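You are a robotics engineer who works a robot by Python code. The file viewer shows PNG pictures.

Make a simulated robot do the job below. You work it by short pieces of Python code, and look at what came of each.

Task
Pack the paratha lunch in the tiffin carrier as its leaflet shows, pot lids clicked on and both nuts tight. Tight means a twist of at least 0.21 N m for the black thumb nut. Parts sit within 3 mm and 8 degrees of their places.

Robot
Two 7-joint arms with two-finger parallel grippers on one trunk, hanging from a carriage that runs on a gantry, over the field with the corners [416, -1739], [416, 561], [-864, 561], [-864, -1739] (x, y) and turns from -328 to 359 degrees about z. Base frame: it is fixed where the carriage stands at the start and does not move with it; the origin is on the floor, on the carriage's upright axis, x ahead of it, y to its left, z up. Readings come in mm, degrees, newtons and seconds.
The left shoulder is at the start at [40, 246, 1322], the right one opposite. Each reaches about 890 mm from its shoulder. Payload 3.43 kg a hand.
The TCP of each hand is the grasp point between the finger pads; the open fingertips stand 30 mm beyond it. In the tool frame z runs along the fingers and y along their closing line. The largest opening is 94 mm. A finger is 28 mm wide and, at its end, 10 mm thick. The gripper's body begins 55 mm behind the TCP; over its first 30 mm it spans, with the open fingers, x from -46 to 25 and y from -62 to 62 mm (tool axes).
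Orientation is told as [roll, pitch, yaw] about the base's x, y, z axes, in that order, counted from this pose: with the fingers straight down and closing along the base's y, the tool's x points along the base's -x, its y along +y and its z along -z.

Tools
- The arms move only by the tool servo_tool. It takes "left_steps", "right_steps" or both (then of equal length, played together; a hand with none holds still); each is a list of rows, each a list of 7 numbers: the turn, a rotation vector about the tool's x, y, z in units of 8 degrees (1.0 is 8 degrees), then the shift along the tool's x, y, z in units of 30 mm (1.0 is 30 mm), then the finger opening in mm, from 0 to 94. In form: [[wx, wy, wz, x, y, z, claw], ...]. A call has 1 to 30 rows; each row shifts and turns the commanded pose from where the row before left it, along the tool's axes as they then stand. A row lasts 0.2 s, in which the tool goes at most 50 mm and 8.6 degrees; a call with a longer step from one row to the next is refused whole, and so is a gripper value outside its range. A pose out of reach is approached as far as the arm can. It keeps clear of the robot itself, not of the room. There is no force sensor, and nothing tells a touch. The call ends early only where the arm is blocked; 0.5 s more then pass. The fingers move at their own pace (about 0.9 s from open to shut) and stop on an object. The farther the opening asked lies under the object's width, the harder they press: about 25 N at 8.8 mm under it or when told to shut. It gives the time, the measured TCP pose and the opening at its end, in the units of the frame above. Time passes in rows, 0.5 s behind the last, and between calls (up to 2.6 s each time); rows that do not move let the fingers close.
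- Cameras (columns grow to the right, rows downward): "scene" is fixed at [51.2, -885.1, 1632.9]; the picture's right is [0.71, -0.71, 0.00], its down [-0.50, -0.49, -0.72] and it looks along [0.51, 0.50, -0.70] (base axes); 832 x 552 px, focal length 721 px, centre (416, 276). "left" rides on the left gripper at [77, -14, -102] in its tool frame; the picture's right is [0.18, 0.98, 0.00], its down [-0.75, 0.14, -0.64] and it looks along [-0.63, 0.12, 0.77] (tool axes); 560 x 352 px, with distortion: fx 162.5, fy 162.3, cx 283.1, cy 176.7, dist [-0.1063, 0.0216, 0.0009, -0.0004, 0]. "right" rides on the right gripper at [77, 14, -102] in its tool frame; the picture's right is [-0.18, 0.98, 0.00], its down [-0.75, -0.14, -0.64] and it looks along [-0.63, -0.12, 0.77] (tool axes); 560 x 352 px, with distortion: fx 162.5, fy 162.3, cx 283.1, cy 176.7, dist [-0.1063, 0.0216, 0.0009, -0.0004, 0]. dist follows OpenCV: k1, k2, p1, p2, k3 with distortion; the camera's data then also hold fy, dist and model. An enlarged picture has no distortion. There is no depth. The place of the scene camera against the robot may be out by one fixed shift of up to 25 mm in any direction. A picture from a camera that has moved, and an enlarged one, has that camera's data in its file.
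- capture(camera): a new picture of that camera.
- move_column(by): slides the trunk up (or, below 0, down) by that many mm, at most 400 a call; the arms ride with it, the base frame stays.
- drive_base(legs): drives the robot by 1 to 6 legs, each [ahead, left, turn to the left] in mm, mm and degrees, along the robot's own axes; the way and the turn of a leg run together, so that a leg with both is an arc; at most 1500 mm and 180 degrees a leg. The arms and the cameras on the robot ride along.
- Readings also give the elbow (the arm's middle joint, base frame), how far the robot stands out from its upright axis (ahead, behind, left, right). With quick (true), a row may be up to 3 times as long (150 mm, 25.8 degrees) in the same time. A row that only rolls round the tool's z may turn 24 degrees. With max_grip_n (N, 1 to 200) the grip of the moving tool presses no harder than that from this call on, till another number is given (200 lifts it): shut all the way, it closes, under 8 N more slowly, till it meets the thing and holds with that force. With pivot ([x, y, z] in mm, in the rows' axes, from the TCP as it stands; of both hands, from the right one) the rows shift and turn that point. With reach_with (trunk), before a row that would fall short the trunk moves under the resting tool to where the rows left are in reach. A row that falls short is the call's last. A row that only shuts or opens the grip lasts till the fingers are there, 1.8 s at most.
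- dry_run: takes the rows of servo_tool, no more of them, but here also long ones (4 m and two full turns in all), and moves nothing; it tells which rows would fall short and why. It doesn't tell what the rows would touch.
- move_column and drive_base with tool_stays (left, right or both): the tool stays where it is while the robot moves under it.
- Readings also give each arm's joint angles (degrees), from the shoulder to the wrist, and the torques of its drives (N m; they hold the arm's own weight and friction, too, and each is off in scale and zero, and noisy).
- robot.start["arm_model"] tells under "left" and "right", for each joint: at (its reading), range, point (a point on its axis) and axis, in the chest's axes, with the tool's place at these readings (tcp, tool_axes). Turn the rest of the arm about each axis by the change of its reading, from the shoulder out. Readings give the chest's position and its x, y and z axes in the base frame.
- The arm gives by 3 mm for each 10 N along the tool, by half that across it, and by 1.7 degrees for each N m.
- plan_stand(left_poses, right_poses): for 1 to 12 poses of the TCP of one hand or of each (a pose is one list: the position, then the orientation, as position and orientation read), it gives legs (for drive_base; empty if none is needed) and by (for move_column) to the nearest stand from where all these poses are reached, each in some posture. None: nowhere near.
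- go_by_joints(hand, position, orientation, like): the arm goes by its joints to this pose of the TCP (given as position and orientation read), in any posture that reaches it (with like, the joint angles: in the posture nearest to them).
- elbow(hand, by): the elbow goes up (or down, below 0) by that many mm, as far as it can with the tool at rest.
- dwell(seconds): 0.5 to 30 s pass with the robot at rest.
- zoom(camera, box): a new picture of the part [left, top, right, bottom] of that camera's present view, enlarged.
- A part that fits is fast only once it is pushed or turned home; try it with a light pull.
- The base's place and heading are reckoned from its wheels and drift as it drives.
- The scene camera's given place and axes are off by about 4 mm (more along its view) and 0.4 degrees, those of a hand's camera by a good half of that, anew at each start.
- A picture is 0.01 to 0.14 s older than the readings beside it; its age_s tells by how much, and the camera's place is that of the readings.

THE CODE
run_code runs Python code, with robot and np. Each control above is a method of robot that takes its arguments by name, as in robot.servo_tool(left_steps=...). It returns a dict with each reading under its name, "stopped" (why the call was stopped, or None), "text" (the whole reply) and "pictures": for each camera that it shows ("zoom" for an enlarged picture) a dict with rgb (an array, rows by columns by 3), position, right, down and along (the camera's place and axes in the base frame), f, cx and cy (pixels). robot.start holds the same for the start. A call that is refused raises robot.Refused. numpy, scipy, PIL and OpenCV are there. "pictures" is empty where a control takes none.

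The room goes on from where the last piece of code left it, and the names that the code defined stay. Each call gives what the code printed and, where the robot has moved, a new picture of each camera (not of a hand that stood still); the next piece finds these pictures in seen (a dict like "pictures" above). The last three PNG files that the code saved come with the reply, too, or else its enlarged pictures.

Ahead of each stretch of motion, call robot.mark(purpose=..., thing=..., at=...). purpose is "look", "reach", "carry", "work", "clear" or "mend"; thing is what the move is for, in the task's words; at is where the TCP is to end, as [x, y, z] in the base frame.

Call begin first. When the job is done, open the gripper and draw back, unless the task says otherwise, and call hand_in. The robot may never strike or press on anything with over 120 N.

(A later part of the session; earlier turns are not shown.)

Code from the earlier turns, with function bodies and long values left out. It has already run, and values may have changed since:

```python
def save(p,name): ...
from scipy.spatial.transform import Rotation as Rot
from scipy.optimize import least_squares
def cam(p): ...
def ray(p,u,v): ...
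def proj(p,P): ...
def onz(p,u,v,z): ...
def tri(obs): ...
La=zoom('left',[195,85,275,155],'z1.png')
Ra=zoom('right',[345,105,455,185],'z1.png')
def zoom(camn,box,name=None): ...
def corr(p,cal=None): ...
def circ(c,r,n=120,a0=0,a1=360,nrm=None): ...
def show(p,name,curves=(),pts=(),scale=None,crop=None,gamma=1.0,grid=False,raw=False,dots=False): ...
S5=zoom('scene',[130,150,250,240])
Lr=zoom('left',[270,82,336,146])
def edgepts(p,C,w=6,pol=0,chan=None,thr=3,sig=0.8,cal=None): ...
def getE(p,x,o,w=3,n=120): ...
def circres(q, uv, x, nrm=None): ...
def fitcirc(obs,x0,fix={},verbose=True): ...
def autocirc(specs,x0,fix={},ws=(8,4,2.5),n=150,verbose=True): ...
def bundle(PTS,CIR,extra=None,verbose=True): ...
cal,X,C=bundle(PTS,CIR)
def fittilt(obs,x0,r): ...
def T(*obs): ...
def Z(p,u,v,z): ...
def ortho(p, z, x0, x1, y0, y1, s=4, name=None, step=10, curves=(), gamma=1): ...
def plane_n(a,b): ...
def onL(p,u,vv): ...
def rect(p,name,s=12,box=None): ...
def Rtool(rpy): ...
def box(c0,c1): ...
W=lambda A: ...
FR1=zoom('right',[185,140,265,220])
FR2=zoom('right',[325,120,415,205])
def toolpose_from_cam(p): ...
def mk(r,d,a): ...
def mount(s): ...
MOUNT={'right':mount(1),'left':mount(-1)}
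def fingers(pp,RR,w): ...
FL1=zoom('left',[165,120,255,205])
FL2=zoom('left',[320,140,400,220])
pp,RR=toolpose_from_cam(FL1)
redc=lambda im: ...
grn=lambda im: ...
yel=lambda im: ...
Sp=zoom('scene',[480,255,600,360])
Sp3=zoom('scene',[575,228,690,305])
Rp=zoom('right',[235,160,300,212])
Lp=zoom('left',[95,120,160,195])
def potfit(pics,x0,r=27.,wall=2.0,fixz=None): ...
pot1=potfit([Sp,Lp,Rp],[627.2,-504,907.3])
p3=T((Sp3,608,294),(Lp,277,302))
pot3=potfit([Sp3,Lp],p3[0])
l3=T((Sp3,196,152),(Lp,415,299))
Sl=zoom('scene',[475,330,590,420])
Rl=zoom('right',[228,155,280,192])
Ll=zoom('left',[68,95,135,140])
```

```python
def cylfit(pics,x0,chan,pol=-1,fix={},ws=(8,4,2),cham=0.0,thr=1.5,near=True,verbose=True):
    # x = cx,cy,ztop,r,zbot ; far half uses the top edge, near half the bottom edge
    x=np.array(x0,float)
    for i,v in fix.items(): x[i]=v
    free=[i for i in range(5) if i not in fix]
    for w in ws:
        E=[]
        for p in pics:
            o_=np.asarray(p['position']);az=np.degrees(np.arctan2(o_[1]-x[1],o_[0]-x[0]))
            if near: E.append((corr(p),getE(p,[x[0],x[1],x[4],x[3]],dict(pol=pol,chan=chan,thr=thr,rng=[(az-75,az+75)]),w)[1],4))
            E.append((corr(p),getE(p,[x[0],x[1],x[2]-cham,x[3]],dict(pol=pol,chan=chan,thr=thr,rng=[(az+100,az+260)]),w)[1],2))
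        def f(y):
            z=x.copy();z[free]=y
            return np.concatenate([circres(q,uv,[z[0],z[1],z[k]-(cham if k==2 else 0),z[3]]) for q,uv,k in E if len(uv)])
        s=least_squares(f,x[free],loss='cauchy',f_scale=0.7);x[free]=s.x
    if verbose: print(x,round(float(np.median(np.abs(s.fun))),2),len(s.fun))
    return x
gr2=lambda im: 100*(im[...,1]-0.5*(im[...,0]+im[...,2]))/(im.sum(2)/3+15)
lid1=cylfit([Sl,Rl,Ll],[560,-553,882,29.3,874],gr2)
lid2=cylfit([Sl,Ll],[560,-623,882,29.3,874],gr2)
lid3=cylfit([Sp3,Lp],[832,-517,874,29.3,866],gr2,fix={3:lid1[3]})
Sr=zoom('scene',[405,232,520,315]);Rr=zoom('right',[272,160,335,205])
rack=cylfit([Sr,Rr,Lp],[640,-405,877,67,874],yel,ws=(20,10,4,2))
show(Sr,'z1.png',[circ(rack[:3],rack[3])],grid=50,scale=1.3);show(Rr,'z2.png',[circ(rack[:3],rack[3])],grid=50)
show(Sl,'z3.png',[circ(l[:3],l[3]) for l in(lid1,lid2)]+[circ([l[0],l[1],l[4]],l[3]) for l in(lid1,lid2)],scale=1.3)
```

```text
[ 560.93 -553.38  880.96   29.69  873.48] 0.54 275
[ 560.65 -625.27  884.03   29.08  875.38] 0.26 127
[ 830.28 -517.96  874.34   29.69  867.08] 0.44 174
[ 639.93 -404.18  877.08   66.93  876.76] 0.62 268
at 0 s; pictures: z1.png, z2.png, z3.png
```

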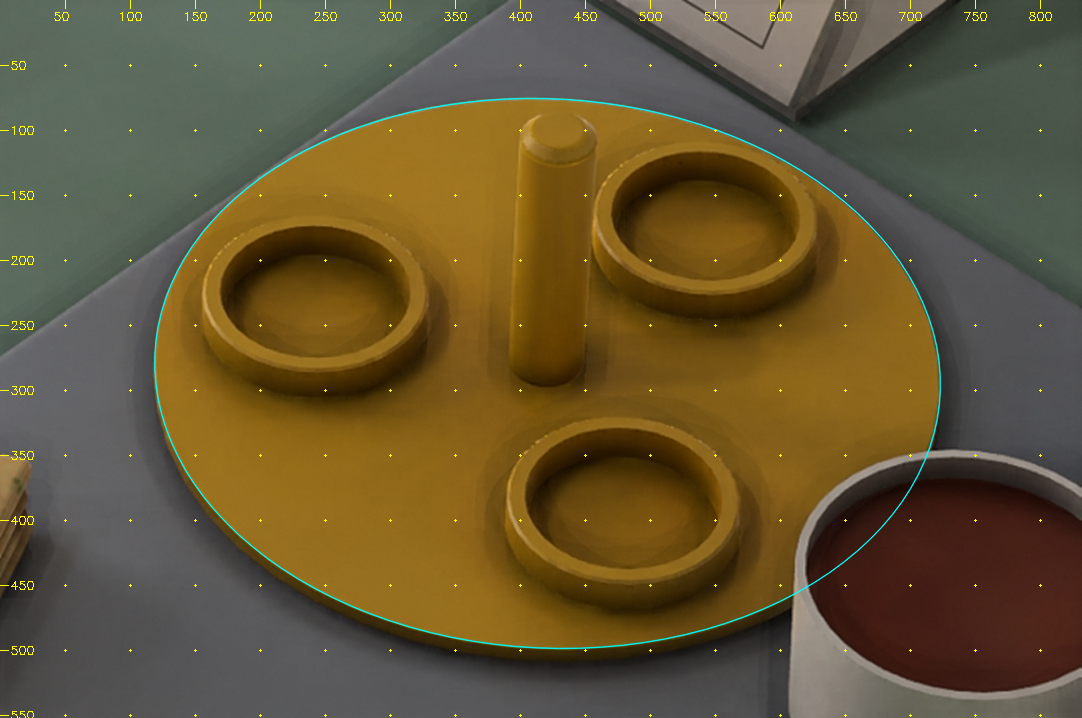

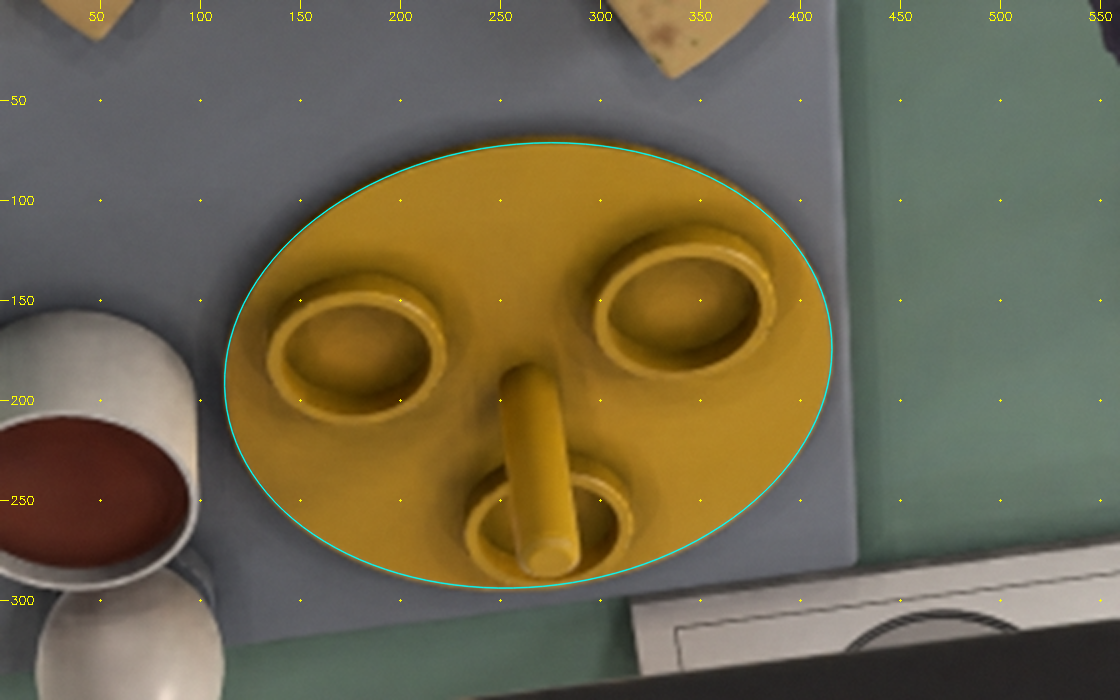

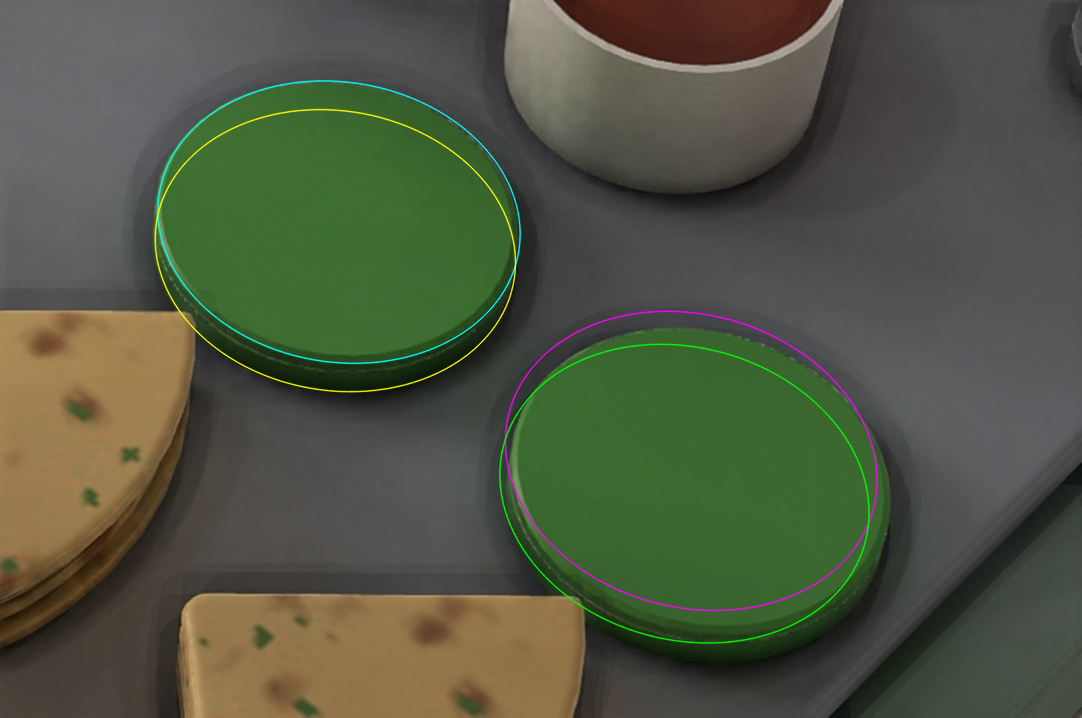

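```python
l2=Z(Sl,538,367,881);print(l2)
lid2=cylfit([Sl,Ll],[l2[0],l2[1],881,29.5,873.5],gr2,fix={2:881,4:873.5},ws=(10,5,2))
print('post',T((Sr,430,101),(Rr,274,278),(Lp,439,179)))
rings=[]
for s_,r_ in (((242,224),(342,156)),((478,383),(178,178)),((543,166),(274,264))):
    c=T((Sr,*s_),(Rr,*r_))[0];rings.append(autocirc([(Sr,dict(pol=1)),(Rr,dict(pol=1))],[*c,15.5],ws=(6,3,2)))
for r_ in rings: d=r_[:2]-rack[:2];print(np.hypot(*d),np.degrees(np.arctan2(d[1],d[0])))
# eggs: silhouettes
Se3=zoom('scene',[525,192,585,246]);Se=zoom('scene',[512,250,612,330])
show(Se3,'z1.png',grid=50,scale=1.3);show(Se,'z2.png',grid=50,scale=1.3)
Lcv=zoom('left',[272,142,330,195]);show(Lcv,'z3.png',grid=50)
```

```text
[ 560.6  -627.63  881.  ]
[ 560.51 -627.7   881.     29.65  873.5 ] 0.44 143
post (array([ 640.29, -403.96,  929.04]), [0.45, 0.39, 0.54])
[ 619.39 -369.1   884.22   16.26] [(150, 0.18), (150, 0.68)]
[ 619.46 -439.52  884.11   16.26] [(150, 0.16), (150, 0.81)]
[ 680.18 -404.41  884.45   16.26] [(150, 0.12), (130, 0.82)]
40.653205342543515 120.35441703258122
40.841737645344026 -120.07406414966609
40.25490417978873 -0.3215647423239405
at 0 s; pictures: z1.png, z2.png, z3.png
```

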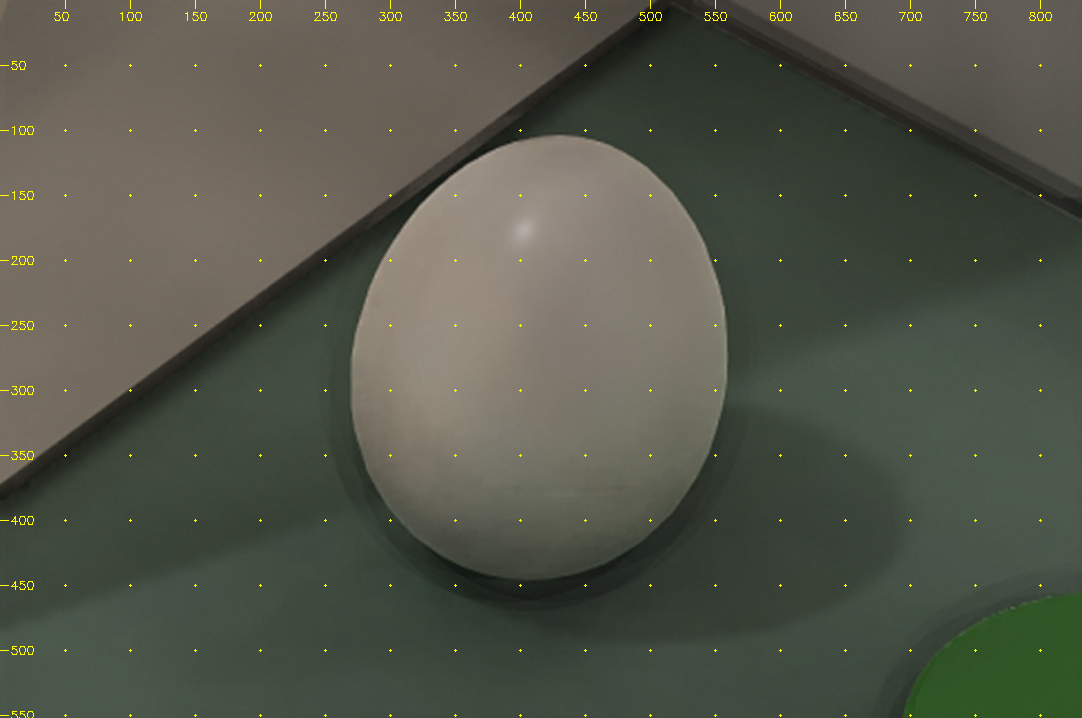

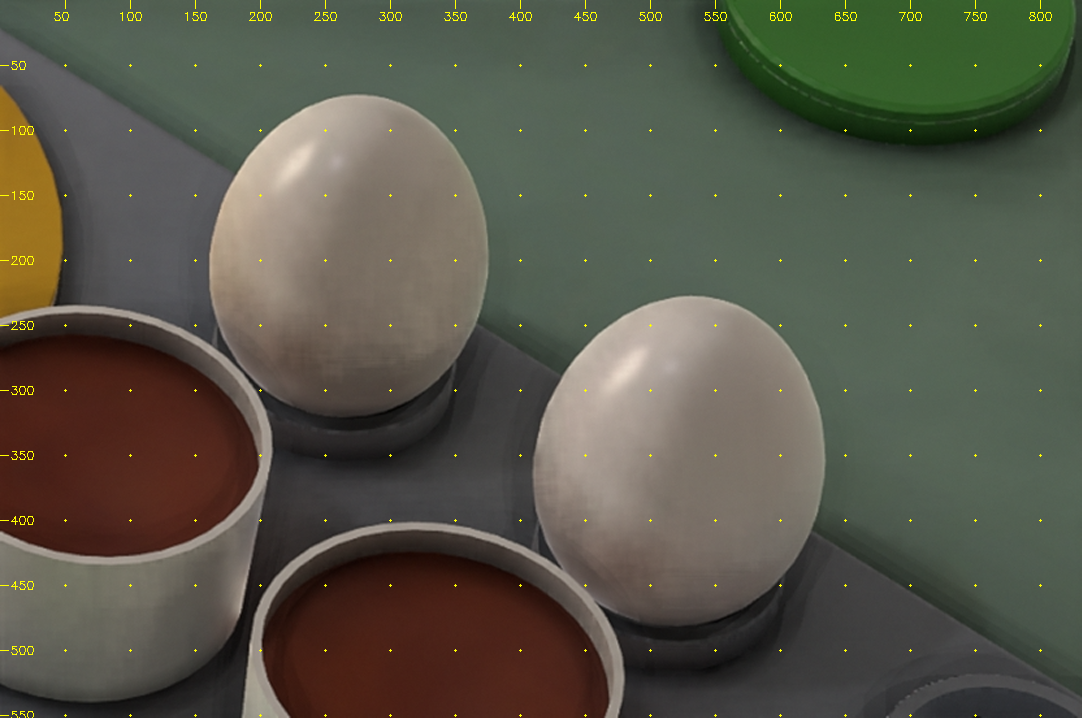

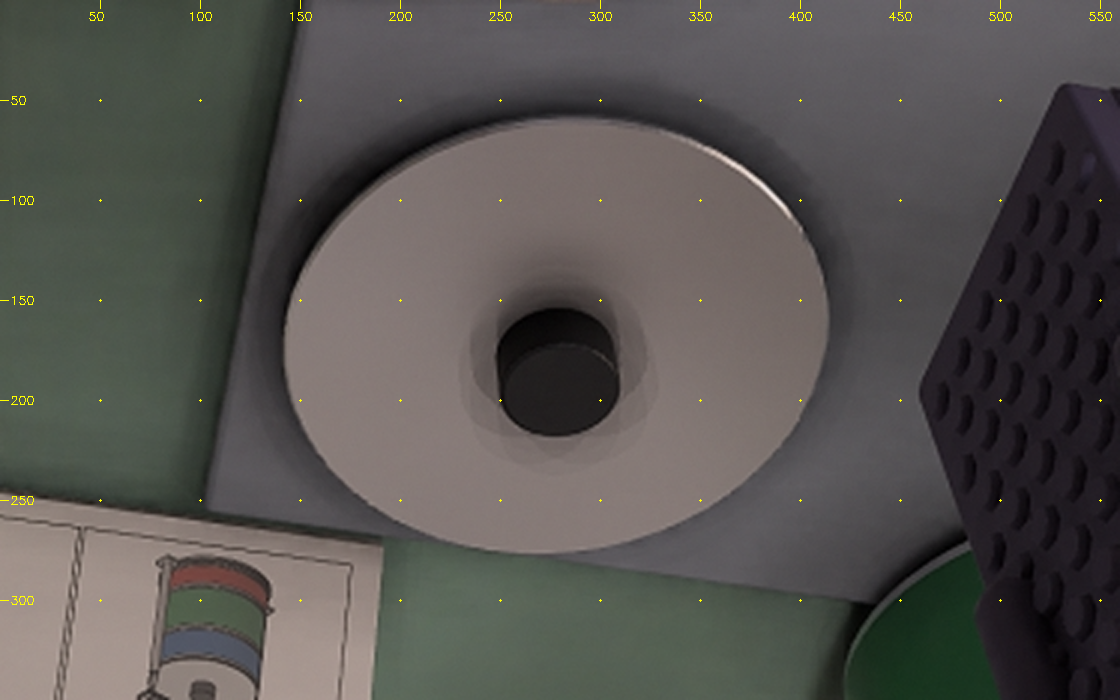

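```python
from scipy.spatial import ConvexHull
def eggsurf(c,a,bl,bu,n=40):
    t=np.linspace(-np.pi/2,np.pi/2,n);ph=np.linspace(0,2*np.pi,2*n)
    r=a*np.cos(t);z=np.where(t<0,bl,bu)*np.sin(t)
    return (np.stack([np.outer(r,np.cos(ph)),np.outer(r,np.sin(ph)),np.outer(z,np.ones_like(ph))],-1).reshape(-1,3)+c)
def hulld(uvs,pts):
    H=ConvexHull(uvs).equations;return (np.asarray(pts,float)@H[:,:2].T+H[:,2]).max(1)
e1=[(Se,[(161,210),(185,128),(230,83),(275,73),(330,92),(366,145),(375,195),(362,255),(320,306),(265,320),(210,305),(173,260)]),(Lp,[(302,203),(315,178),(345,165),(375,171),(388,190),(378,211),(345,227),(315,222)])]
e2=[(Se,[(410,365),(430,290),(480,240),(533,227),(590,246),(625,298),(635,350),(620,412),(575,466),(520,481),(465,465),(422,415)]),(Lp,[(207,190),(222,166),(255,153),(285,158),(300,178),(285,203),(250,215),(220,208)])]
e3=[(Se3,[(270,300),(285,215),(335,140),(385,112),(432,104),(490,121),(540,180),(559,265),(545,350),(490,420),(410,446),(340,428),(285,368)])]
def fe(x):
    r=[]
    for c,obs in zip((x[:3],x[3:6]),(e1,e2)):
        for p,pts in obs: r+=list(hulld(proj(corr(p),eggsurf(c,*x[6:9])),pts))
    return r
s=least_squares(fe,[690,-510,900,690,-570,900,22,25,30],loss='soft_l1');print(s.x,np.std(s.fun));EG=s.x[6:9];egg1,egg2=s.x[:3],s.x[3:6]
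c0=Z(Se3,414,280,891)
s=least_squares(lambda c:hulld(proj(corr(Se3),eggsurf(c,*EG)),e3[0][1]),c0);print(s.x,np.std(s.fun))
s=least_squares(lambda c:hulld(proj(corr(Se3),eggsurf(np.r_[c,866.5+EG[1]],*EG)),e3[0][1]),c0[:2]);print(s.x,np.std(s.fun));egg3=np.r_[s.x,866.5+EG[1]]
k=T((Lcv,280,195),(Ra,457,277));print('knob',k)
cover=autocirc([(Lcv,dict(pol=-1)),(Ra,dict(pol=-1))],[k[0][0],k[0][1],k[0][2]-17,72],ws=(12,6,3))
knob=autocirc([(Lcv,dict(pol=1,rng=[(-80,80)])),(Ra,dict(pol=1,rng=[(-30,130)]))],[*k[0],15],fix={0:cover[0],1:cover[1]},ws=(5,3))
Sf=zoom('scene',[325,100,365,140]);Sb=zoom('scene',[240,200,372,288])
show(Sf,'z1.png',grid=50,scale=1.3);show(Sb,'z2.png',grid=50,scale=1.3);show(Ra,'z3.png',[circ(cover[:3],cover[3]),circ(knob[:3],knob[3])],grid=50)
```

```text
[ 692.   -504.21  897.51  691.76 -568.02  898.25   21.63   26.31   31.48] 1.260398885907771
[ 815.91 -436.56  893.22] 0.9365158351338035
[ 816.34 -436.3 ] 0.9338588125954299
knob (array([637.73,  60.52, 896.4 ]), [1.32, 1.32])
[639.4   60.18 879.65  72.88] [(144, 0.31), (112, 0.49)]
[639.4   60.18 895.44  16.08] [(68, 0.31), (67, 0.26)]
at 0 s; pictures: z1.png, z2.png, z3.png
```

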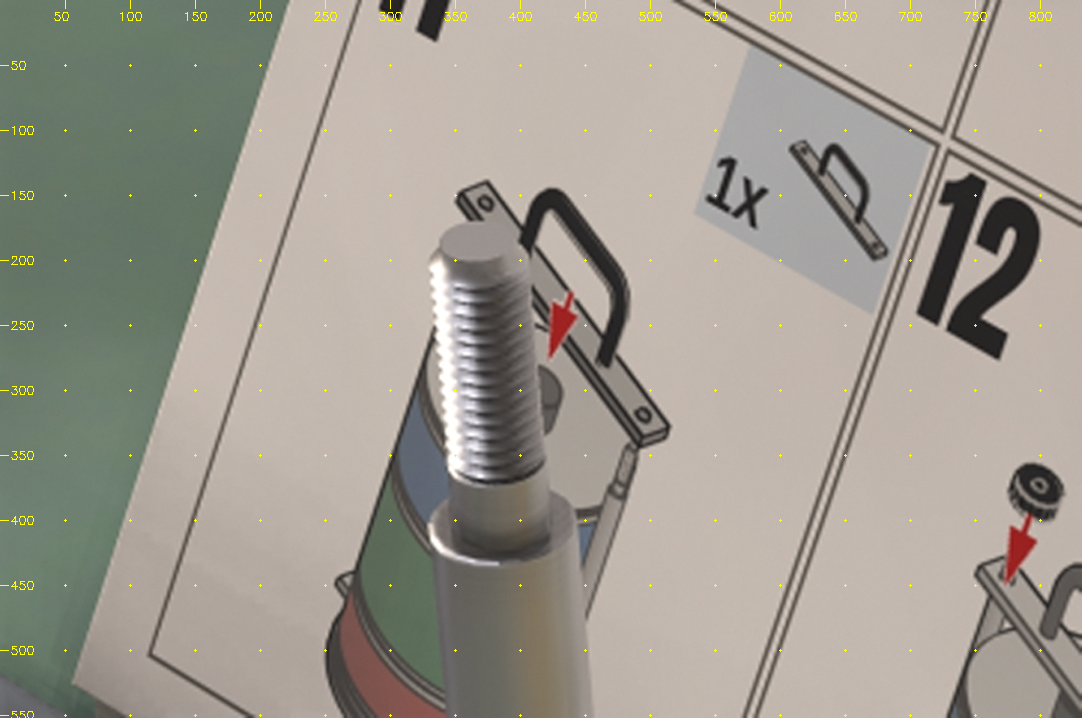

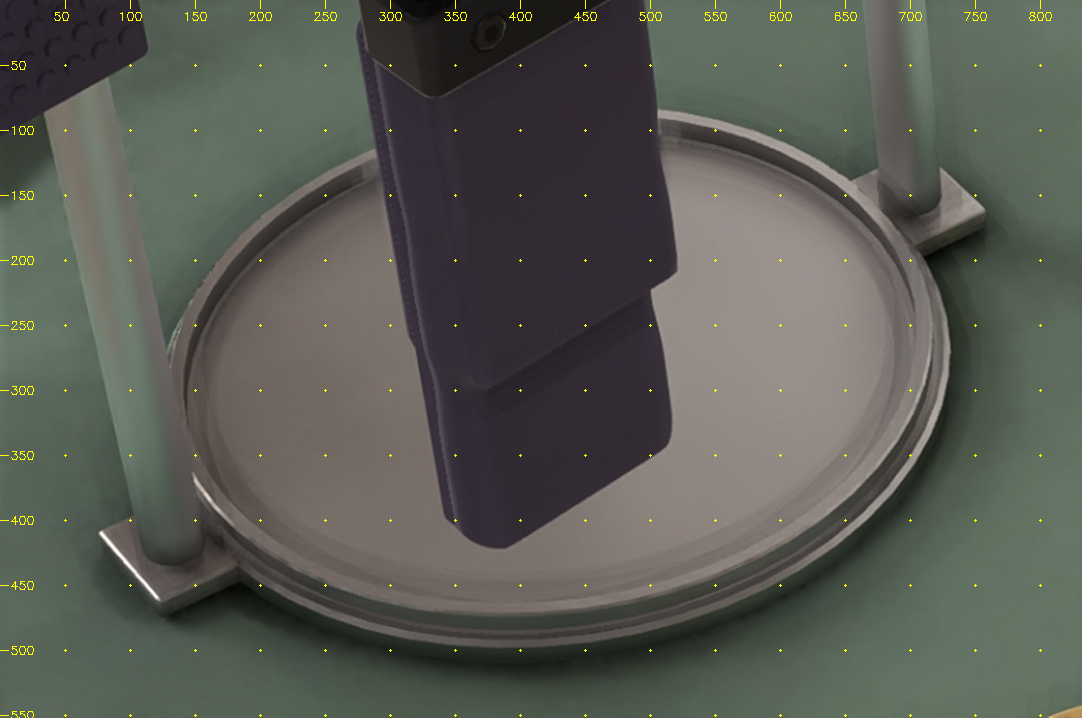

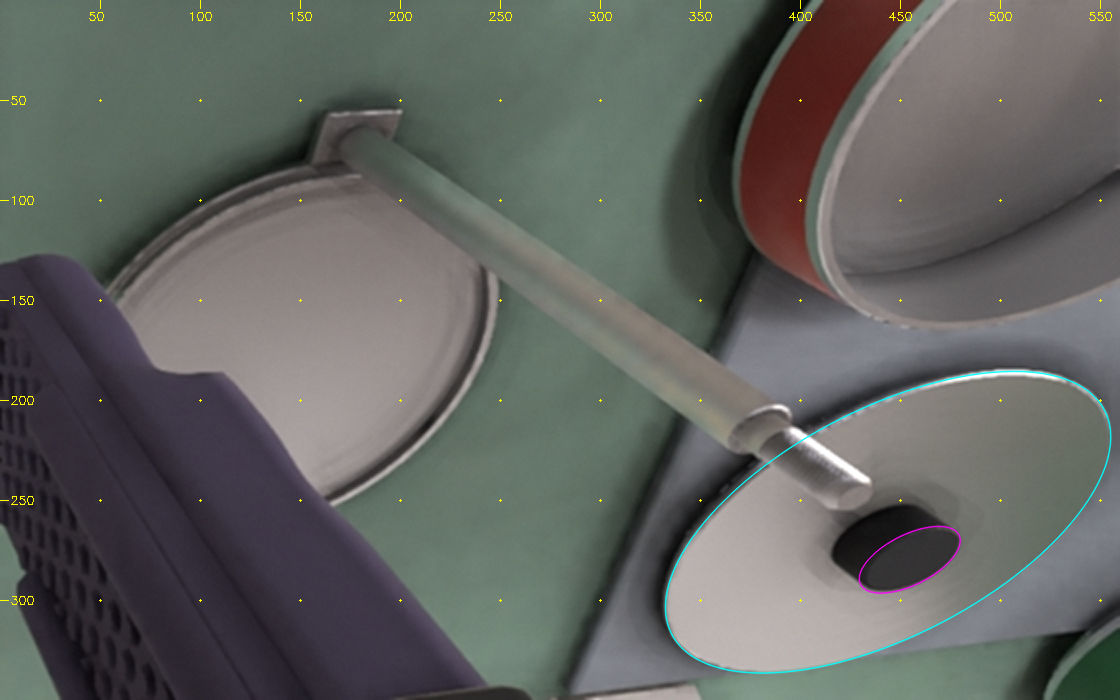

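```python
ringin=fitcirc([(Sb,[(144,300),(160,240),(200,187),(250,147),(285,129),(510,97),(570,108),(640,146),(690,198),(709,260),(697,320),(650,380),(560,436),(470,459),(380,464),(280,448),(200,410)])],[524,-182,875,69.5],fix={3:69.58})
Lbase=zoom('left',[200,86,264,150])
ringin=autocirc([(Sb,dict(pol=1,rng=[(-30,150)])),(Lbase,dict(pol=1,rng=[(-60,110)]))],ringin,fix={3:69.58},ws=(4,3,2))
tipN=T((La,158,215),(Ra,428,246))[0];print(tipN)
tipF=Z(Sf,366,186,tipN[2]);print(tipF,np.linalg.norm(tipF-tipN),(tipF+tipN)/2,np.degrees(np.arctan2(*(tipF-tipN)[1::-1])))
print('shoulder',fitcirc([(Sf,[(330,403),(345,423),(385,432),(425,420),(441,398),(425,378)])],[*tipF[:2],1050,6],fix={0:tipF[0],1:tipF[1]}))
show(Sb,'z1.png',[circ(ringin[:3],69.58),circ(ringin[:3],72.3)],scale=1.3);show(Lbase,'z2.png',[circ(ringin[:3],69.58),circ(ringin[:3],72.3)])
for z in(869,870,871): print([Z(Sb,*a,z) for a in[(76,409),(123,463),(757,163),(727,130)]])
Sx=zoom('scene',[150,205,250,250]);show(Sx,'z3.png',[circ(C['red'][:3],72.3),circ([*C['red'][:2],874],68.5),circ([*C['red'][:2],878],72.3)],gamma=0.6)
```

```text
[ 525.03 -182.81  871.54   69.58] rms 2.07
[ 524.23 -182.72  873.69   69.58] [(57, 0.2), (50, 0.7)]
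[ 442.34 -170.98 1073.94]
[ 604.56 -195.07 1073.94] 164.00092054736555 [ 523.45 -183.02 1073.94] -8.447689091972057
[ 604.56 -195.07 1048.33    5.72] rms 0.39
shoulder [ 604.56 -195.07 1048.33    5.72]
[array([ 435.82, -158.12,  869.  ]), array([ 432.61, -181.43,  869.  ]), array([ 611.97, -208.04,  869.  ]), array([ 615.28, -192.83,  869.  ])]
[array([ 435.32, -159.09,  870.  ]), array([ 432.11, -182.37,  870.  ]), array([ 611.23, -208.95,  870.  ]), array([ 614.54, -193.76,  870.  ])]
[array([ 434.81, -160.07,  871.  ]), array([ 431.61, -183.32,  871.  ]), array([ 610.49, -209.86,  871.  ]), array([ 613.8 , -194.69,  871.  ])]
at 0 s; pictures: z1.png, z2.png, z3.png
```

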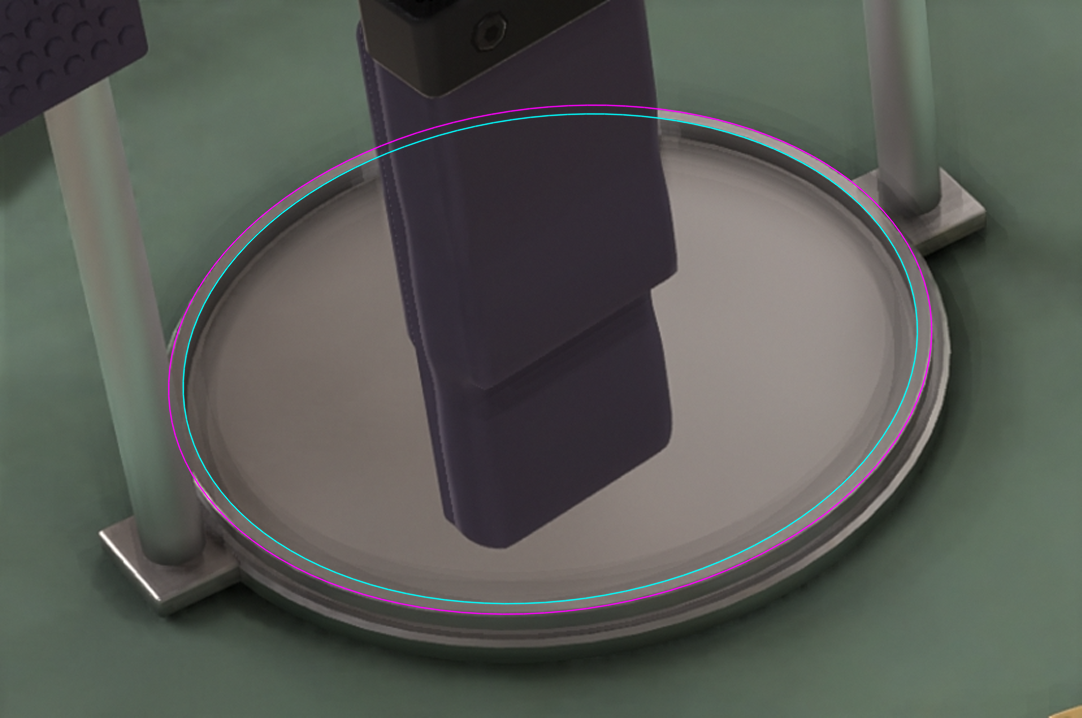

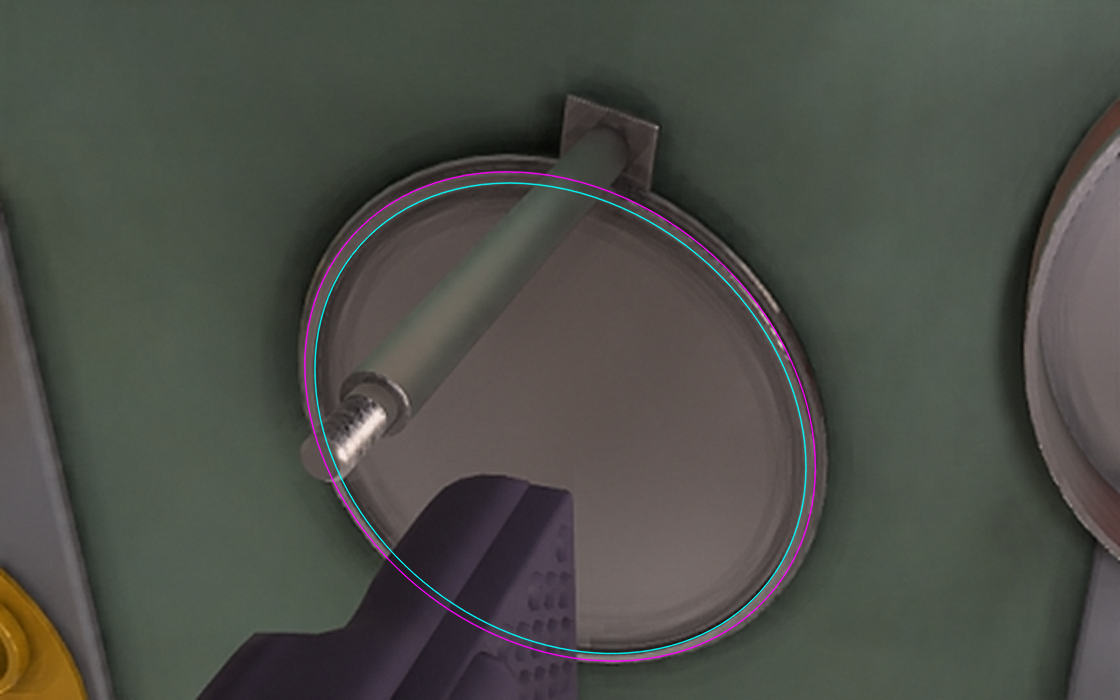

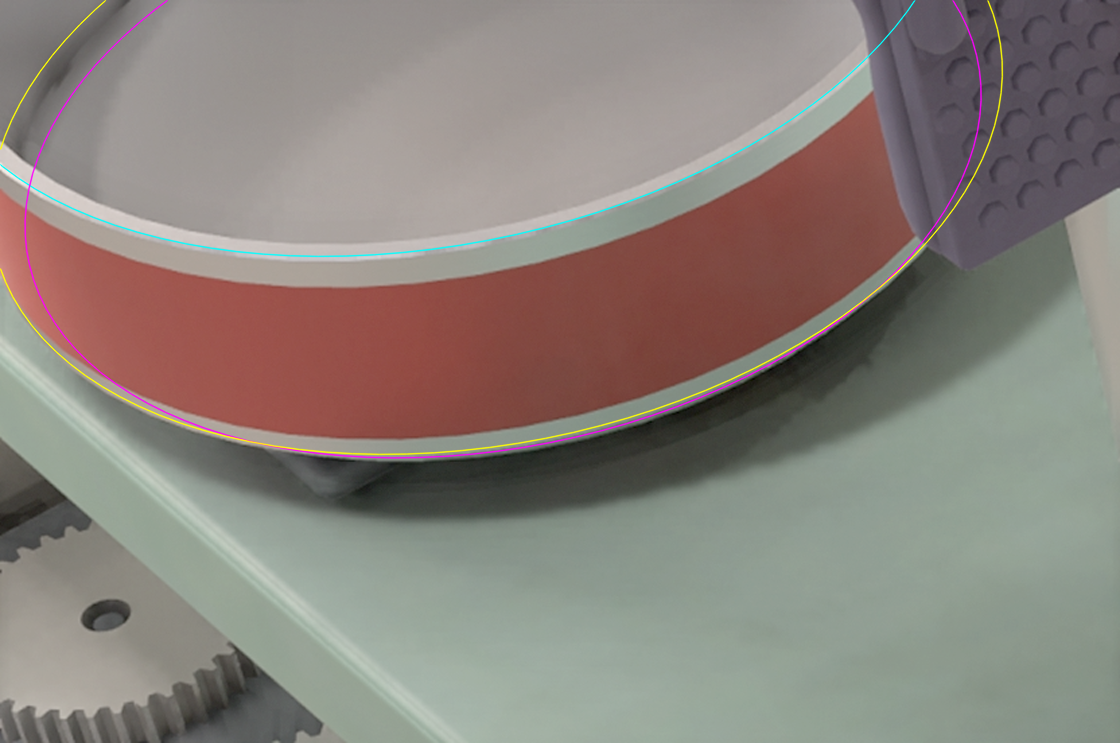

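```python
AM=robot.start['arm_model']
def rodr(a,t):
    K=np.array([[0,-a[2],a[1]],[a[2],0,-a[0]],[-a[1],a[0],0]]);return np.eye(3)+np.sin(t)*K+(1-np.cos(t))*K@K
KIN={h:dict(at=np.array(m['at']),P=np.array(m['point']),A=np.array(m['axis'])/np.linalg.norm(m['axis'],axis=1)[:,None],tcp=np.array(m['tcp']),R=np.array(m['tool_axes']).T,lim=np.array(m['range'])) for h,m in AM.items()}
def fk(h,q,full=False):
    k=KIN[h];R=np.eye(3);t=np.zeros(3);Ps=[];As=[]
    for i in range(7):
        Ps.append(R@k['P'][i]+t);As.append(R@k['A'][i])
        Ri=rodr(k['A'][i],np.radians(q[i]-k['at'][i]));t=R@(k['P'][i]-Ri@k['P'][i])+t;R=R@Ri
    p=R@k['tcp']+t;Rt=R@k['R']
    return (p,Rt,np.array(Ps),np.array(As)) if full else (p,Rt)
def ik(h,p,R,q0,it=60,center=0.15):
    k=KIN[h];q=np.array(q0,float);lo,hi=k['lim'].T;mid=(lo+hi)/2;hr=(hi-lo)/2
    for n in range(it):
        pp,RR,Ps,As=fk(h,q,True)
        e=np.r_[(p-pp)/200,Rot.from_matrix(R@RR.T).as_rotvec()]
        J=np.vstack([np.cross(As,pp-Ps).T/200,As.T])
        ne=np.linalg.norm(e)
        if ne>0.3:e*=0.3/ne
        Ji=J.T@np.linalg.inv(J@J.T+1e-4*np.eye(6))
        u=(q-mid)/hr;g=-center*u**5*(1 if n<it-8 else 0)
        dq=Ji@e+(np.eye(7)-Ji@J)@g
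        q=np.clip(q+np.degrees(dq),lo,hi)
    pp,RR=fk(h,q);err=np.linalg.norm(p-pp)+200*np.linalg.norm(Rot.from_matrix(R@RR.T).as_rotvec())
    return q,err,float(np.min(np.minimum(q-lo,hi-q)))
def Ry(psi,tx=0,ty=0): return Rot.from_euler('z',psi,degrees=True).as_matrix()@np.diag([-1.,1,-1])@Rot.from_euler('xy',[tx,ty],degrees=True).as_matrix()
def yawrange(h,P,chest):
    # sweep yaw from 100 up and down with continuation
    q,e,m=ik(h,np.array(P)-chest,Ry(0),KIN[h]['at'],80);out=[]
    q,e,m=ik(h,np.array(P)-chest,Ry(60),q,80)
    q1=q.copy();q1[6]+=(100 if h=='left' else -100)*0
    return q,e,m
for chest in ([200,-150,1322],[220,-150,1250],[180,-200,1322],[180,-200,1250]):
    print(chest)
    for h,L in (('right',[(482,-619,910),(827,-613,915),(816,-436,912),(830,-518,898),(410,-439,930),(398,-630,905),(524,-183,942),(442,-171,1110),(605,-195,1110),(524,-183,1180)]),('left',[(440,87,920),(665,253,950),(533,237,935),(639,60,910),(534,-113,920),(534,-113,1170),(524,-183,1110)])):
        for P in L:
            q,e,m=yawrange(h,P,np.array(chest));print('  ',h,P,np.round(q).astype(int),round(e,1),round(m))
```

```text
[200, -150, 1322]
   right (482, -619, 910) [ -4  93 -29 119 -59 -12  55] 0.0 25
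   right (827, -613, 915) [-66 147  15  55 -25  41  79] 217.5 0
   right (816, -436, 912) [-66 147  31  70 -38  27  87] 227.0 0
   right (830, -518, 898) [-66 147  24  62 -31  33  82] 240.4 0
   right (410, -439, 930) [-64 131  15 144 -39 -28 101] 16.6 0
   right (398, -630, 905) [ 10 106 -61 127 -39 -13  51] 0.0 17
   right (524, -183, 942) [-66 147  55 125 -54  -7 138] 256.7 0
   right (442, -171, 1110) [-59 147  78 141 -62  15 160] 160.8 0
   right (605, -195, 1110) [-64 147  70 115 -69  18 126] 131.0 0
   right (524, -183, 1180) [-52 147  77 128 -66  28 141] 114.1 0
   left (440, 87, 920) [  78   56 -113  140  -73  -29 -130] 0.0 4
   left (665, 253, 950) [ 100   59 -123   97  -65    2 -172] 5.4 0
   left (533, 237, 935) [  77   78 -100  121  -72  -14 -169] 0.0 3
   left (639, 60, 910) [  89   39 -115  104  -65   -7 -146] 0.0 19
   left (534, -113, 920) [  90   12 -116  113  -66  -10 -111] 0.0 18
   left (534, -113, 1170) [ 129   17 -107  126  -64   27 -101] 0.0 18
   left (524, -183, 1110) [ 121    3 -107  118  -62   20  -95] 0.0 22
[220, -150, 1250]
   right (482, -619, 910) [  1 111 -35 129 -51  -3  62] 0.0 15
   right (827, -613, 915) [-66 147  17  62 -35  41  72] 72.6 0
   right (816, -436, 912) [-66 147  37  76 -49  26  83] 113.6 0
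   right (830, -518, 898) [-66 147  28  69 -41  33  78] 110.6 0
   right (410, -439, 930) [-39 121  11 144 -54 -19 106] 164.4 0
   right (398, -630, 905) [ 25 118 -67 137 -45  -7  52] 0.0 7
   right (524, -183, 942) [-66 147  65 131 -62   0 144] 192.6 0
   right (442, -171, 1110) [-44 147  83 142 -55  30 164] 134.1 0
   right (605, -195, 1110) [-54 147  73 118 -70  28 129] 113.8 0
   right (524, -183, 1180) [-40 147  79 127 -64  41 143] 99.2 0
   left (440, 87, 920) [  96   57 -117  144  -77  -18 -117] 87.2 0
   left (665, 253, 950) [ 108   65 -119  105  -75    4 -171] 0.0 1
   left (533, 237, 935) [  86   84  -96  131  -83   -7 -163] 0.0 1
   left (639, 60, 910) [ 100   42 -117  115  -69   -2 -139] 0.0 15
   left (534, -113, 920) [ 102   12 -115  124  -65   -2 -101] 0.0 19
   left (534, -113, 1170) [ 138   19 -101  126  -66   39 -100] 0.0 18
   left (524, -183, 1110) [ 130    6 -102  121  -62   31  -92] 0.0 22
[180, -200, 1322]
   right (482, -619, 910) [-49 115   5 123 -41  -9  71] 0.0 17
   right (827, -613, 915) [-66 147  18  55 -27  40  81] 242.8 0
   right (816, -436, 912) [-66 147  34  69 -39  27  90] 282.7 0
   right (830, -518, 898) [-66 147  27  61 -33  33  85] 282.2 0
   right (410, -439, 930) [-66 147  23 144 -38 -25 117] 20.1 0
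   right (398, -630, 905) [  4  99 -48 131 -49 -19  59] 0.0 13
   right (524, -183, 942) [-66 147  57 120 -53  -4 140] 318.8 0
   right (442, -171, 1110) [-59 147  77 133 -61  15 159] 224.1 0
   right (605, -195, 1110) [-63 147  69 109 -65  19 128] 209.2 0
   right (524, -183, 1180) [-52 147  76 121 -64  28 141] 186.1 0
   left (440, 87, 920) [  73   68 -105  136  -73  -26 -145] 0.0 8
   left (665, 253, 950) [ 111   54 -143   89  -54   12 -172] 15.7 0
   left (533, 237, 935) [  82   80 -104  113  -70  -10 -172] 22.8 0
   left (639, 60, 910) [  89   44 -116  100  -64   -5 -155] 0.0 17
   left (534, -113, 920) [  90   22 -116  115  -66  -11 -119] 0.0 18
   left (534, -113, 1170) [ 129   25 -110  127  -67   27 -109] 0.0 17
   left (524, -183, 1110) [ 121   12 -110  122  -63   19 -101] 0.0 21
[180, -200, 1250]
   right (482, -619, 910) [-26 112  -4 129 -53  -3  73] 0.0 15
   right (827, -613, 915) [-66 147  19  56 -34  44  77] 154.0 0
   right (816, -436, 912) [-66 147  38  69 -47  30  87] 212.6 0
   right (830, -518, 898) [-66 147  29  62 -40  36  82] 201.3 0
   right (410, -439, 930) [-55 137  32 144 -52 -14 122] 97.9 0
   right (398, -630, 905) [  8 111 -44 139 -51 -10  66] 0.0 5
   right (524, -183, 942) [-66 147  65 121 -60   4 141] 257.5 0
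   right (442, -171, 1110) [-47 147  81 132 -58  29 158] 196.6 0
   right (605, -195, 1110) [-55 147  71 108 -67  29 127] 199.2 0
   right (524, -183, 1180) [-42 147  77 117 -64  40 139] 176.9 0
   left (440, 87, 920) [  94   70 -111  144  -79  -14 -136] 12.7 0
   left (665, 253, 950) [ 120   57 -141   93  -64   14 -172] 20.7 0
   left (533, 237, 935) [  90   83 -100  118  -82   -4 -172] 10.8 0
   left (639, 60, 910) [ 100   46 -118  107  -68    1 -150] 0.0 16
   left (534, -113, 920) [ 102   22 -116  122  -66   -2 -113] 0.0 18
   left (534, -113, 1170) [ 139   26 -108  124  -69   39 -112] 0.0 15
   left (524, -183, 1110) [ 130   14 -106  121  -64   30 -101] 0.0 20
at 0 s; pictures: none, as the robot has not moved
```

```python
def ik(h,p,R,q0,wc=0.02,wq=0.0):
    k=KIN[h];lo,hi=k['lim'].T;mid=(lo+hi)/2;hr=(hi-lo)/2;q0=np.clip(np.array(q0,float),lo+.01,hi-.01)
    def f(q):
        pp,RR=fk(h,q);u=(q-mid)/hr
        return np.r_[(pp-p)/200,Rot.from_matrix(RR@R.T).as_rotvec(),wc*u**4,wq*np.radians(q-q0)]
    def J(q):
        pp,RR,Ps,As=fk(h,q,True);u=(q-mid)/hr
        return np.vstack([np.vstack([np.cross(As,pp-Ps).T/200,As.T])*np.pi/180,np.diag(wc*4*u**3/hr),wq*np.eye(7)*np.pi/180])
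    s=least_squares(f,q0,J,bounds=(lo,hi),max_nfev=60);q=s.x
    pp,RR=fk(h,q);err=np.linalg.norm(p-pp)+200*np.linalg.norm(Rot.from_matrix(R@RR.T).as_rotvec())
    return q,err,float(np.min(np.minimum(q-lo,hi-q)))
rng=np.random.default_rng(0)
def sols(h,P,R,chest,n=25):
    out=[]
    lo,hi=KIN[h]['lim'].T
    for i in range(n):
        q,e,m=ik(h,np.array(P)-chest,R,rng.uniform(lo,hi))
        if e<3 and not any(np.abs(q-a[0]).max()<15 for a in out): out.append((q,e,m))
    return out
chest=np.array([200,-150,1322.])
for h,P,psi in (('right',(482,-540,910),0),('right',(827,-613,915),0),('right',(524,-183,942),0),('right',(524,-183,942),180),('left',(534,-113,920),0),('left',(534,-113,920),180)):
    print(h,P,psi)
    for q,e,m in sols(h,P,Ry(psi),chest): print('   ',np.round(q).astype(int),round(e,1),round(m),np.round(fk(h,q,True)[2][3]+chest))
```

```text
right (482, -540, 910) 0
    [ 61  84 -91 126 -67 -20 129] 0.1 17 [ 300. -729. 1288.]
    [-52 116   7 128 -41 -13 136] 0.2 14 [ 378. -700. 1390.]
    [105  -8 139 128  43 -14 163] 0.3 8 [ 573. -368. 1386.]
    [ -19    4   19  129   23 -114  -38] 0.2 1 [ 160. -427.  993.]
right (827, -613, 915) 0
    [  83   16  136   23   62   35 -141] 0.8 11 [ 554. -511. 1258.]
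    [  83   24 -131   24  -61   36  102] 0.5 16 [ 553. -515. 1260.]
    [ 52  22  12  32 -54 -85  29] 0.0 30 [ 505. -531. 1156.]
right (524, -183, 942) 0
    [ 102    7 -125  118  -55   -4 -164] 0.1 8 [ 576. -410. 1373.]
right (524, -183, 942) 180
    [  96   10 -119  117  -63   -7   14] 0.0 21 [ 578. -428. 1343.]
left (534, -113, 920) 0
    [  -1    2  -36  117    2 -115   35] 2.4 0 [258.  88. 982.]
    [  99    7 -127  115  -54   -6 -167] 0.2 5 [ 578.  111. 1357.]
left (534, -113, 920) 180
    [  92   11 -119  114  -63   -9   10] 0.0 21 [ 578.  135. 1319.]
    [  -2    1  -35  117   -1 -115 -144] 2.4 0 [255.  83. 982.]
at 0 s; pictures: none, as the robot has not moved
```

```python
QN={'left':[95,20,-118,110,-63,-5,0],'right':[90,25,-118,110,-63,-5,0]}
KEY=[('right','w_a',(482,-619,912),0),('right','w1',(506,-365,912),166),('right','w2',(482,-462,912),180),('right','wp36',(545,-212,942),36.6),('right','wp306',(553,-161,942),306.6),('right','wp126',(495,-204,942),126.6),('right','wup',(524,-183,1130),216),
('right','egg3',(816,-436,915),180),('right','pot3',(827,-613,915),180),('right','pot3up',(827,-613,1120),180),('right','bar',(410,-439,935),90),('right','barup',(410,-439,1130),90),('right','barp',(524,-183,1110),171),('right','nut2',(398,-630,905),90),('right','nutp',(442,-171,1090),180),('right','nutp',(605,-195,1090),180),
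('left','red',(460,87,920),0),('left','red',(460,87,920),171),('left','redup',(534,-113,1150),171),('left','redp',(534,-113,920),171),('left','green',(735,323,950),180),('left','green',(735,183,950),180),('left','blue',(533,377,935),180),('left','cover',(639,60,910),180),('left','bar',(410,-439,935),90),('left','hold',(524,-183,1110),171)]
for chest in ([200,-150,1322],[200,-200,1322],[180,-220,1322],[160,-250,1322],[200,-200,1380]):
    out=[]
    for h,n,P,psi in KEY:
        q0=list(QN[h]);q0[6]=(psi-180) if h=='left' else (180-psi)*0.8
        q,e,m=ik(h,np.array(P)-np.array(chest),Ry(psi),q0)
        out.append(f"{n}:{m:.0f}"+(f"(e{e:.0f})" if e>2 else '')+(f"[j4={q[3]:.0f}]" if q[3]<50 else ''))
    print(chest,' '.join(out))
print(fitcirc([(Lr,np.array([(790,400),(770,470),(700,540),(620,578),(530,590),(440,570)])/2-.25)],[*C['red'][:2],880,69.58],fix={0:C['red'][0],1:C['red'][1],3:69.58}))
print(fitcirc([(S5,np.array([(250,470),(270,420),(335,360),(410,316),(540,265),(650,250),(800,266)])/(1120/832)-.15)],[*C['red'][:2],880,69.58],fix={0:C['red'][0],1:C['red'][1],3:69.58}))
```

```text
[200, -150, 1322] w_a:25 w1:15 w2:13 wp36:19 wp306:22 wp126:20 wup:17 egg3:18 pot3:15[j4=24] pot3up:7[j4=42] bar:0(e7) barup:0(e97) barp:17 nut2:17 nutp:6 nutp:22 red:0(e32) red:7 redup:18 redp:21 green:16 green:17 blue:15 cover:19 bar:0(e83) hold:25
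[200, -200, 1322] w_a:18 w1:17 w2:11 wp36:18 wp306:21 wp126:21 wup:23 egg3:18 pot3:17[j4=33] pot3up:10 bar:0(e11) barup:0(e102) barp:23 nut2:11 nutp:14 nutp:23 red:0(e60) red:7 redup:12 redp:20 green:16 green:17 blue:16 cover:19 bar:0(e46) hold:19
[180, -220, 1322] w_a:16 w1:19 w2:14 wp36:18 wp306:19 wp126:21 wup:25 egg3:17[j4=43] pot3:16[j4=25] pot3up:9[j4=44] bar:1 barup:0(e80) barp:25 nut2:11 nutp:20 nutp:23 red:0(e77) red:11 redup:14 redp:20 green:16[j4=49] green:17 blue:15 cover:19 bar:0(e28) hold:20
[160, -250, 1322] w_a:16 w1:20 w2:18 wp36:17 wp306:15 wp126:21 wup:21 egg3:20[j4=28] pot3:1[j4=22] pot3up:3[j4=37] bar:4 barup:0(e53) barp:21 nut2:11 nutp:17 nutp:21 red:0(e100) red:15 redup:16 redp:20 green:17[j4=28] green:16 blue:15 cover:19 bar:0(e3) hold:20
[200, -200, 1380] w_a:26 w1:19 w2:20 wp36:18 wp306:21 wp126:20 wup:24 egg3:19[j4=42] pot3:16[j4=23] pot3up:12 bar:7 barup:0(e92) barp:24 nut2:19 nutp:17 nutp:23 red:0(e70) red:16 redup:13 redp:20 green:19 green:20 blue:24 cover:21 bar:0(e37) hold:20
[449.6   15.85 880.12  69.58] rms 3.11
[449.6   15.85 880.12  69.58]
[449.6   15.85 877.05  69.58] rms 1.62
[449.6   15.85 877.05  69.58]
at 0 s; pictures: none, as the robot has not moved
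```

```python
from scipy.spatial.transform import Slerp
from scipy.interpolate import BSpline
CMD={'left':[np.array([389.1,-48.8,1233.9]),Ry(0),94.],'right':[np.array([337.1,-412.5,1176.3]),Ry(0),94.]}
PSI={'left':np.array([0.,0,0]),'right':np.array([0.,0,0])}   # yaw, tilt about tool x, tilt about tool y
def dense(way,blend=25,n=400):
    """way: list of 7-vectors (x,y,z,psi,tx,ty,claw); corners are rounded"""
    way=[np.array(w,float) for w in way]
    D=lambda a,b:max(np.linalg.norm((a-b)[:3]),np.linalg.norm((a-b)[3:6])*5.5,1e-6)
    bl=blend if np.ndim(blend) else [blend]*len(way)
    pts=[way[0]]
    for i in range(1,len(way)-1):
        a,b,c=way[i-1:i+2];d=min(bl[i-1],0.5*D(a,b) if i>1 else 0.9*D(a,b),0.5*D(b,c) if i<len(way)-2 else 0.9*D(b,c))
        s=b+(a-b)*d/D(a,b);e=b+(c-b)*d/D(b,c)
        pts+=[pts[-1]+(s-pts[-1])*t for t in np.linspace(0,1,40)[1:]] if False else list(np.linspace(pts[-1],s,40)[1:])
        pts+=[(1-t)**2*s+2*t*(1-t)*b+t*t*e for t in np.linspace(0,1,30)[1:]]
    pts+=list(np.linspace(pts[-1],way[-1],40)[1:])
    return np.array(pts)
def timed(P,v=44,w=8.3,v0=8,v1=6,acc=14,n=None):
    d=np.diff(P,axis=0)
    ds=np.maximum(np.maximum(np.linalg.norm(d[:,:3],axis=1),np.linalg.norm(d[:,3:6],axis=1)*v/w),1e-9)
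    s=np.r_[0,np.cumsum(ds)];L=s[-1]
    ss=np.linspace(0,L,2000);vel=np.minimum(v,np.minimum(np.sqrt(v0**2+2*acc*ss),np.sqrt(v1**2+2*acc*(L-ss))))
    t=np.r_[0,np.cumsum(np.diff(ss)/(0.5*(vel[1:]+vel[:-1])))]
    N=max(1,int(np.ceil(t[-1]-1e-6)))
    if n is not None: N=max(N,n)
    sk=np.interp(np.linspace(0,t[-1],N+1)[1:],t,ss)
    return np.stack([np.interp(sk,s,P[:,j]) for j in range(7)],1)
def state(h): return np.r_[CMD[h][0],PSI[h],CMD[h][2]]
def plan(h,way,blend=25,start=None,**kw):
    cur=state(h) if start is None else np.array(start,float);W_=[cur]
    for w_ in way:
        w_=list(w_);full=W_[-1].copy()
        if len(w_)==5: w_=w_[:4]+[0,0]+w_[4:]
        for j,a in enumerate(w_):
            if a is not None: full[j]=a
        W_.append(full)
    return timed(dense(W_,blend),**kw)
def torows(h,K,start=None):
    s0=state(h) if start is None else start
    p,R=s0[:3],Ry(*s0[3:6]);rows=[]
    for k in K:
        R2=Ry(*k[3:6]);rows.append([float(a) for a in np.r_[np.degrees(Rot.from_matrix(R.T@R2).as_rotvec())/8,R.T@(k[:3]-p)/30,np.clip(k[6],0,94)]]);p,R=k[:3],R2
    return rows
def dry(**Ks):
    r=robot.dry_run(**{h+'_steps':torows(h,K) for h,K in Ks.items()});print(r['text']);return r
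CC=np.array([523.8,-182.9]);AX=-8.4
def uv(a): return np.array([np.cos(np.radians(a)),np.sin(np.radians(a))])
g=C['red'][:2]+70.3*uv(AX+90)
KL=plan('left',[(g[0]-10,g[1]-10,1060,150,40),(g[0],g[1],975,180+AX,30)],blend=60);print(len(KL))
dry(left=KL)
KR=plan('right',[(481.5,-619,990,0,72)]);print(len(KR))
dry(right=KR)
K2=plan('right',[(481.5,-619,912,0,72),(481.5,-600,1000,5,72),(545,-300,1000,36.6,72),(545,-212,942,36.6,72)],v=49,acc=60);print(len(K2))
dry(right=K2)
```

```text
23
every row is in reach
10
every row is in reach
18
right hand would fall short: row 16, 17, 18 (row 16: joint 1, 2 at its end (1 is at the shoulder); short by 29.0 mm and 2.0 degrees; another posture of the arm reaches the last pose; with reach_with the robot looks for a place from which the rows are in reach)
at 0 s; pictures: scene
```

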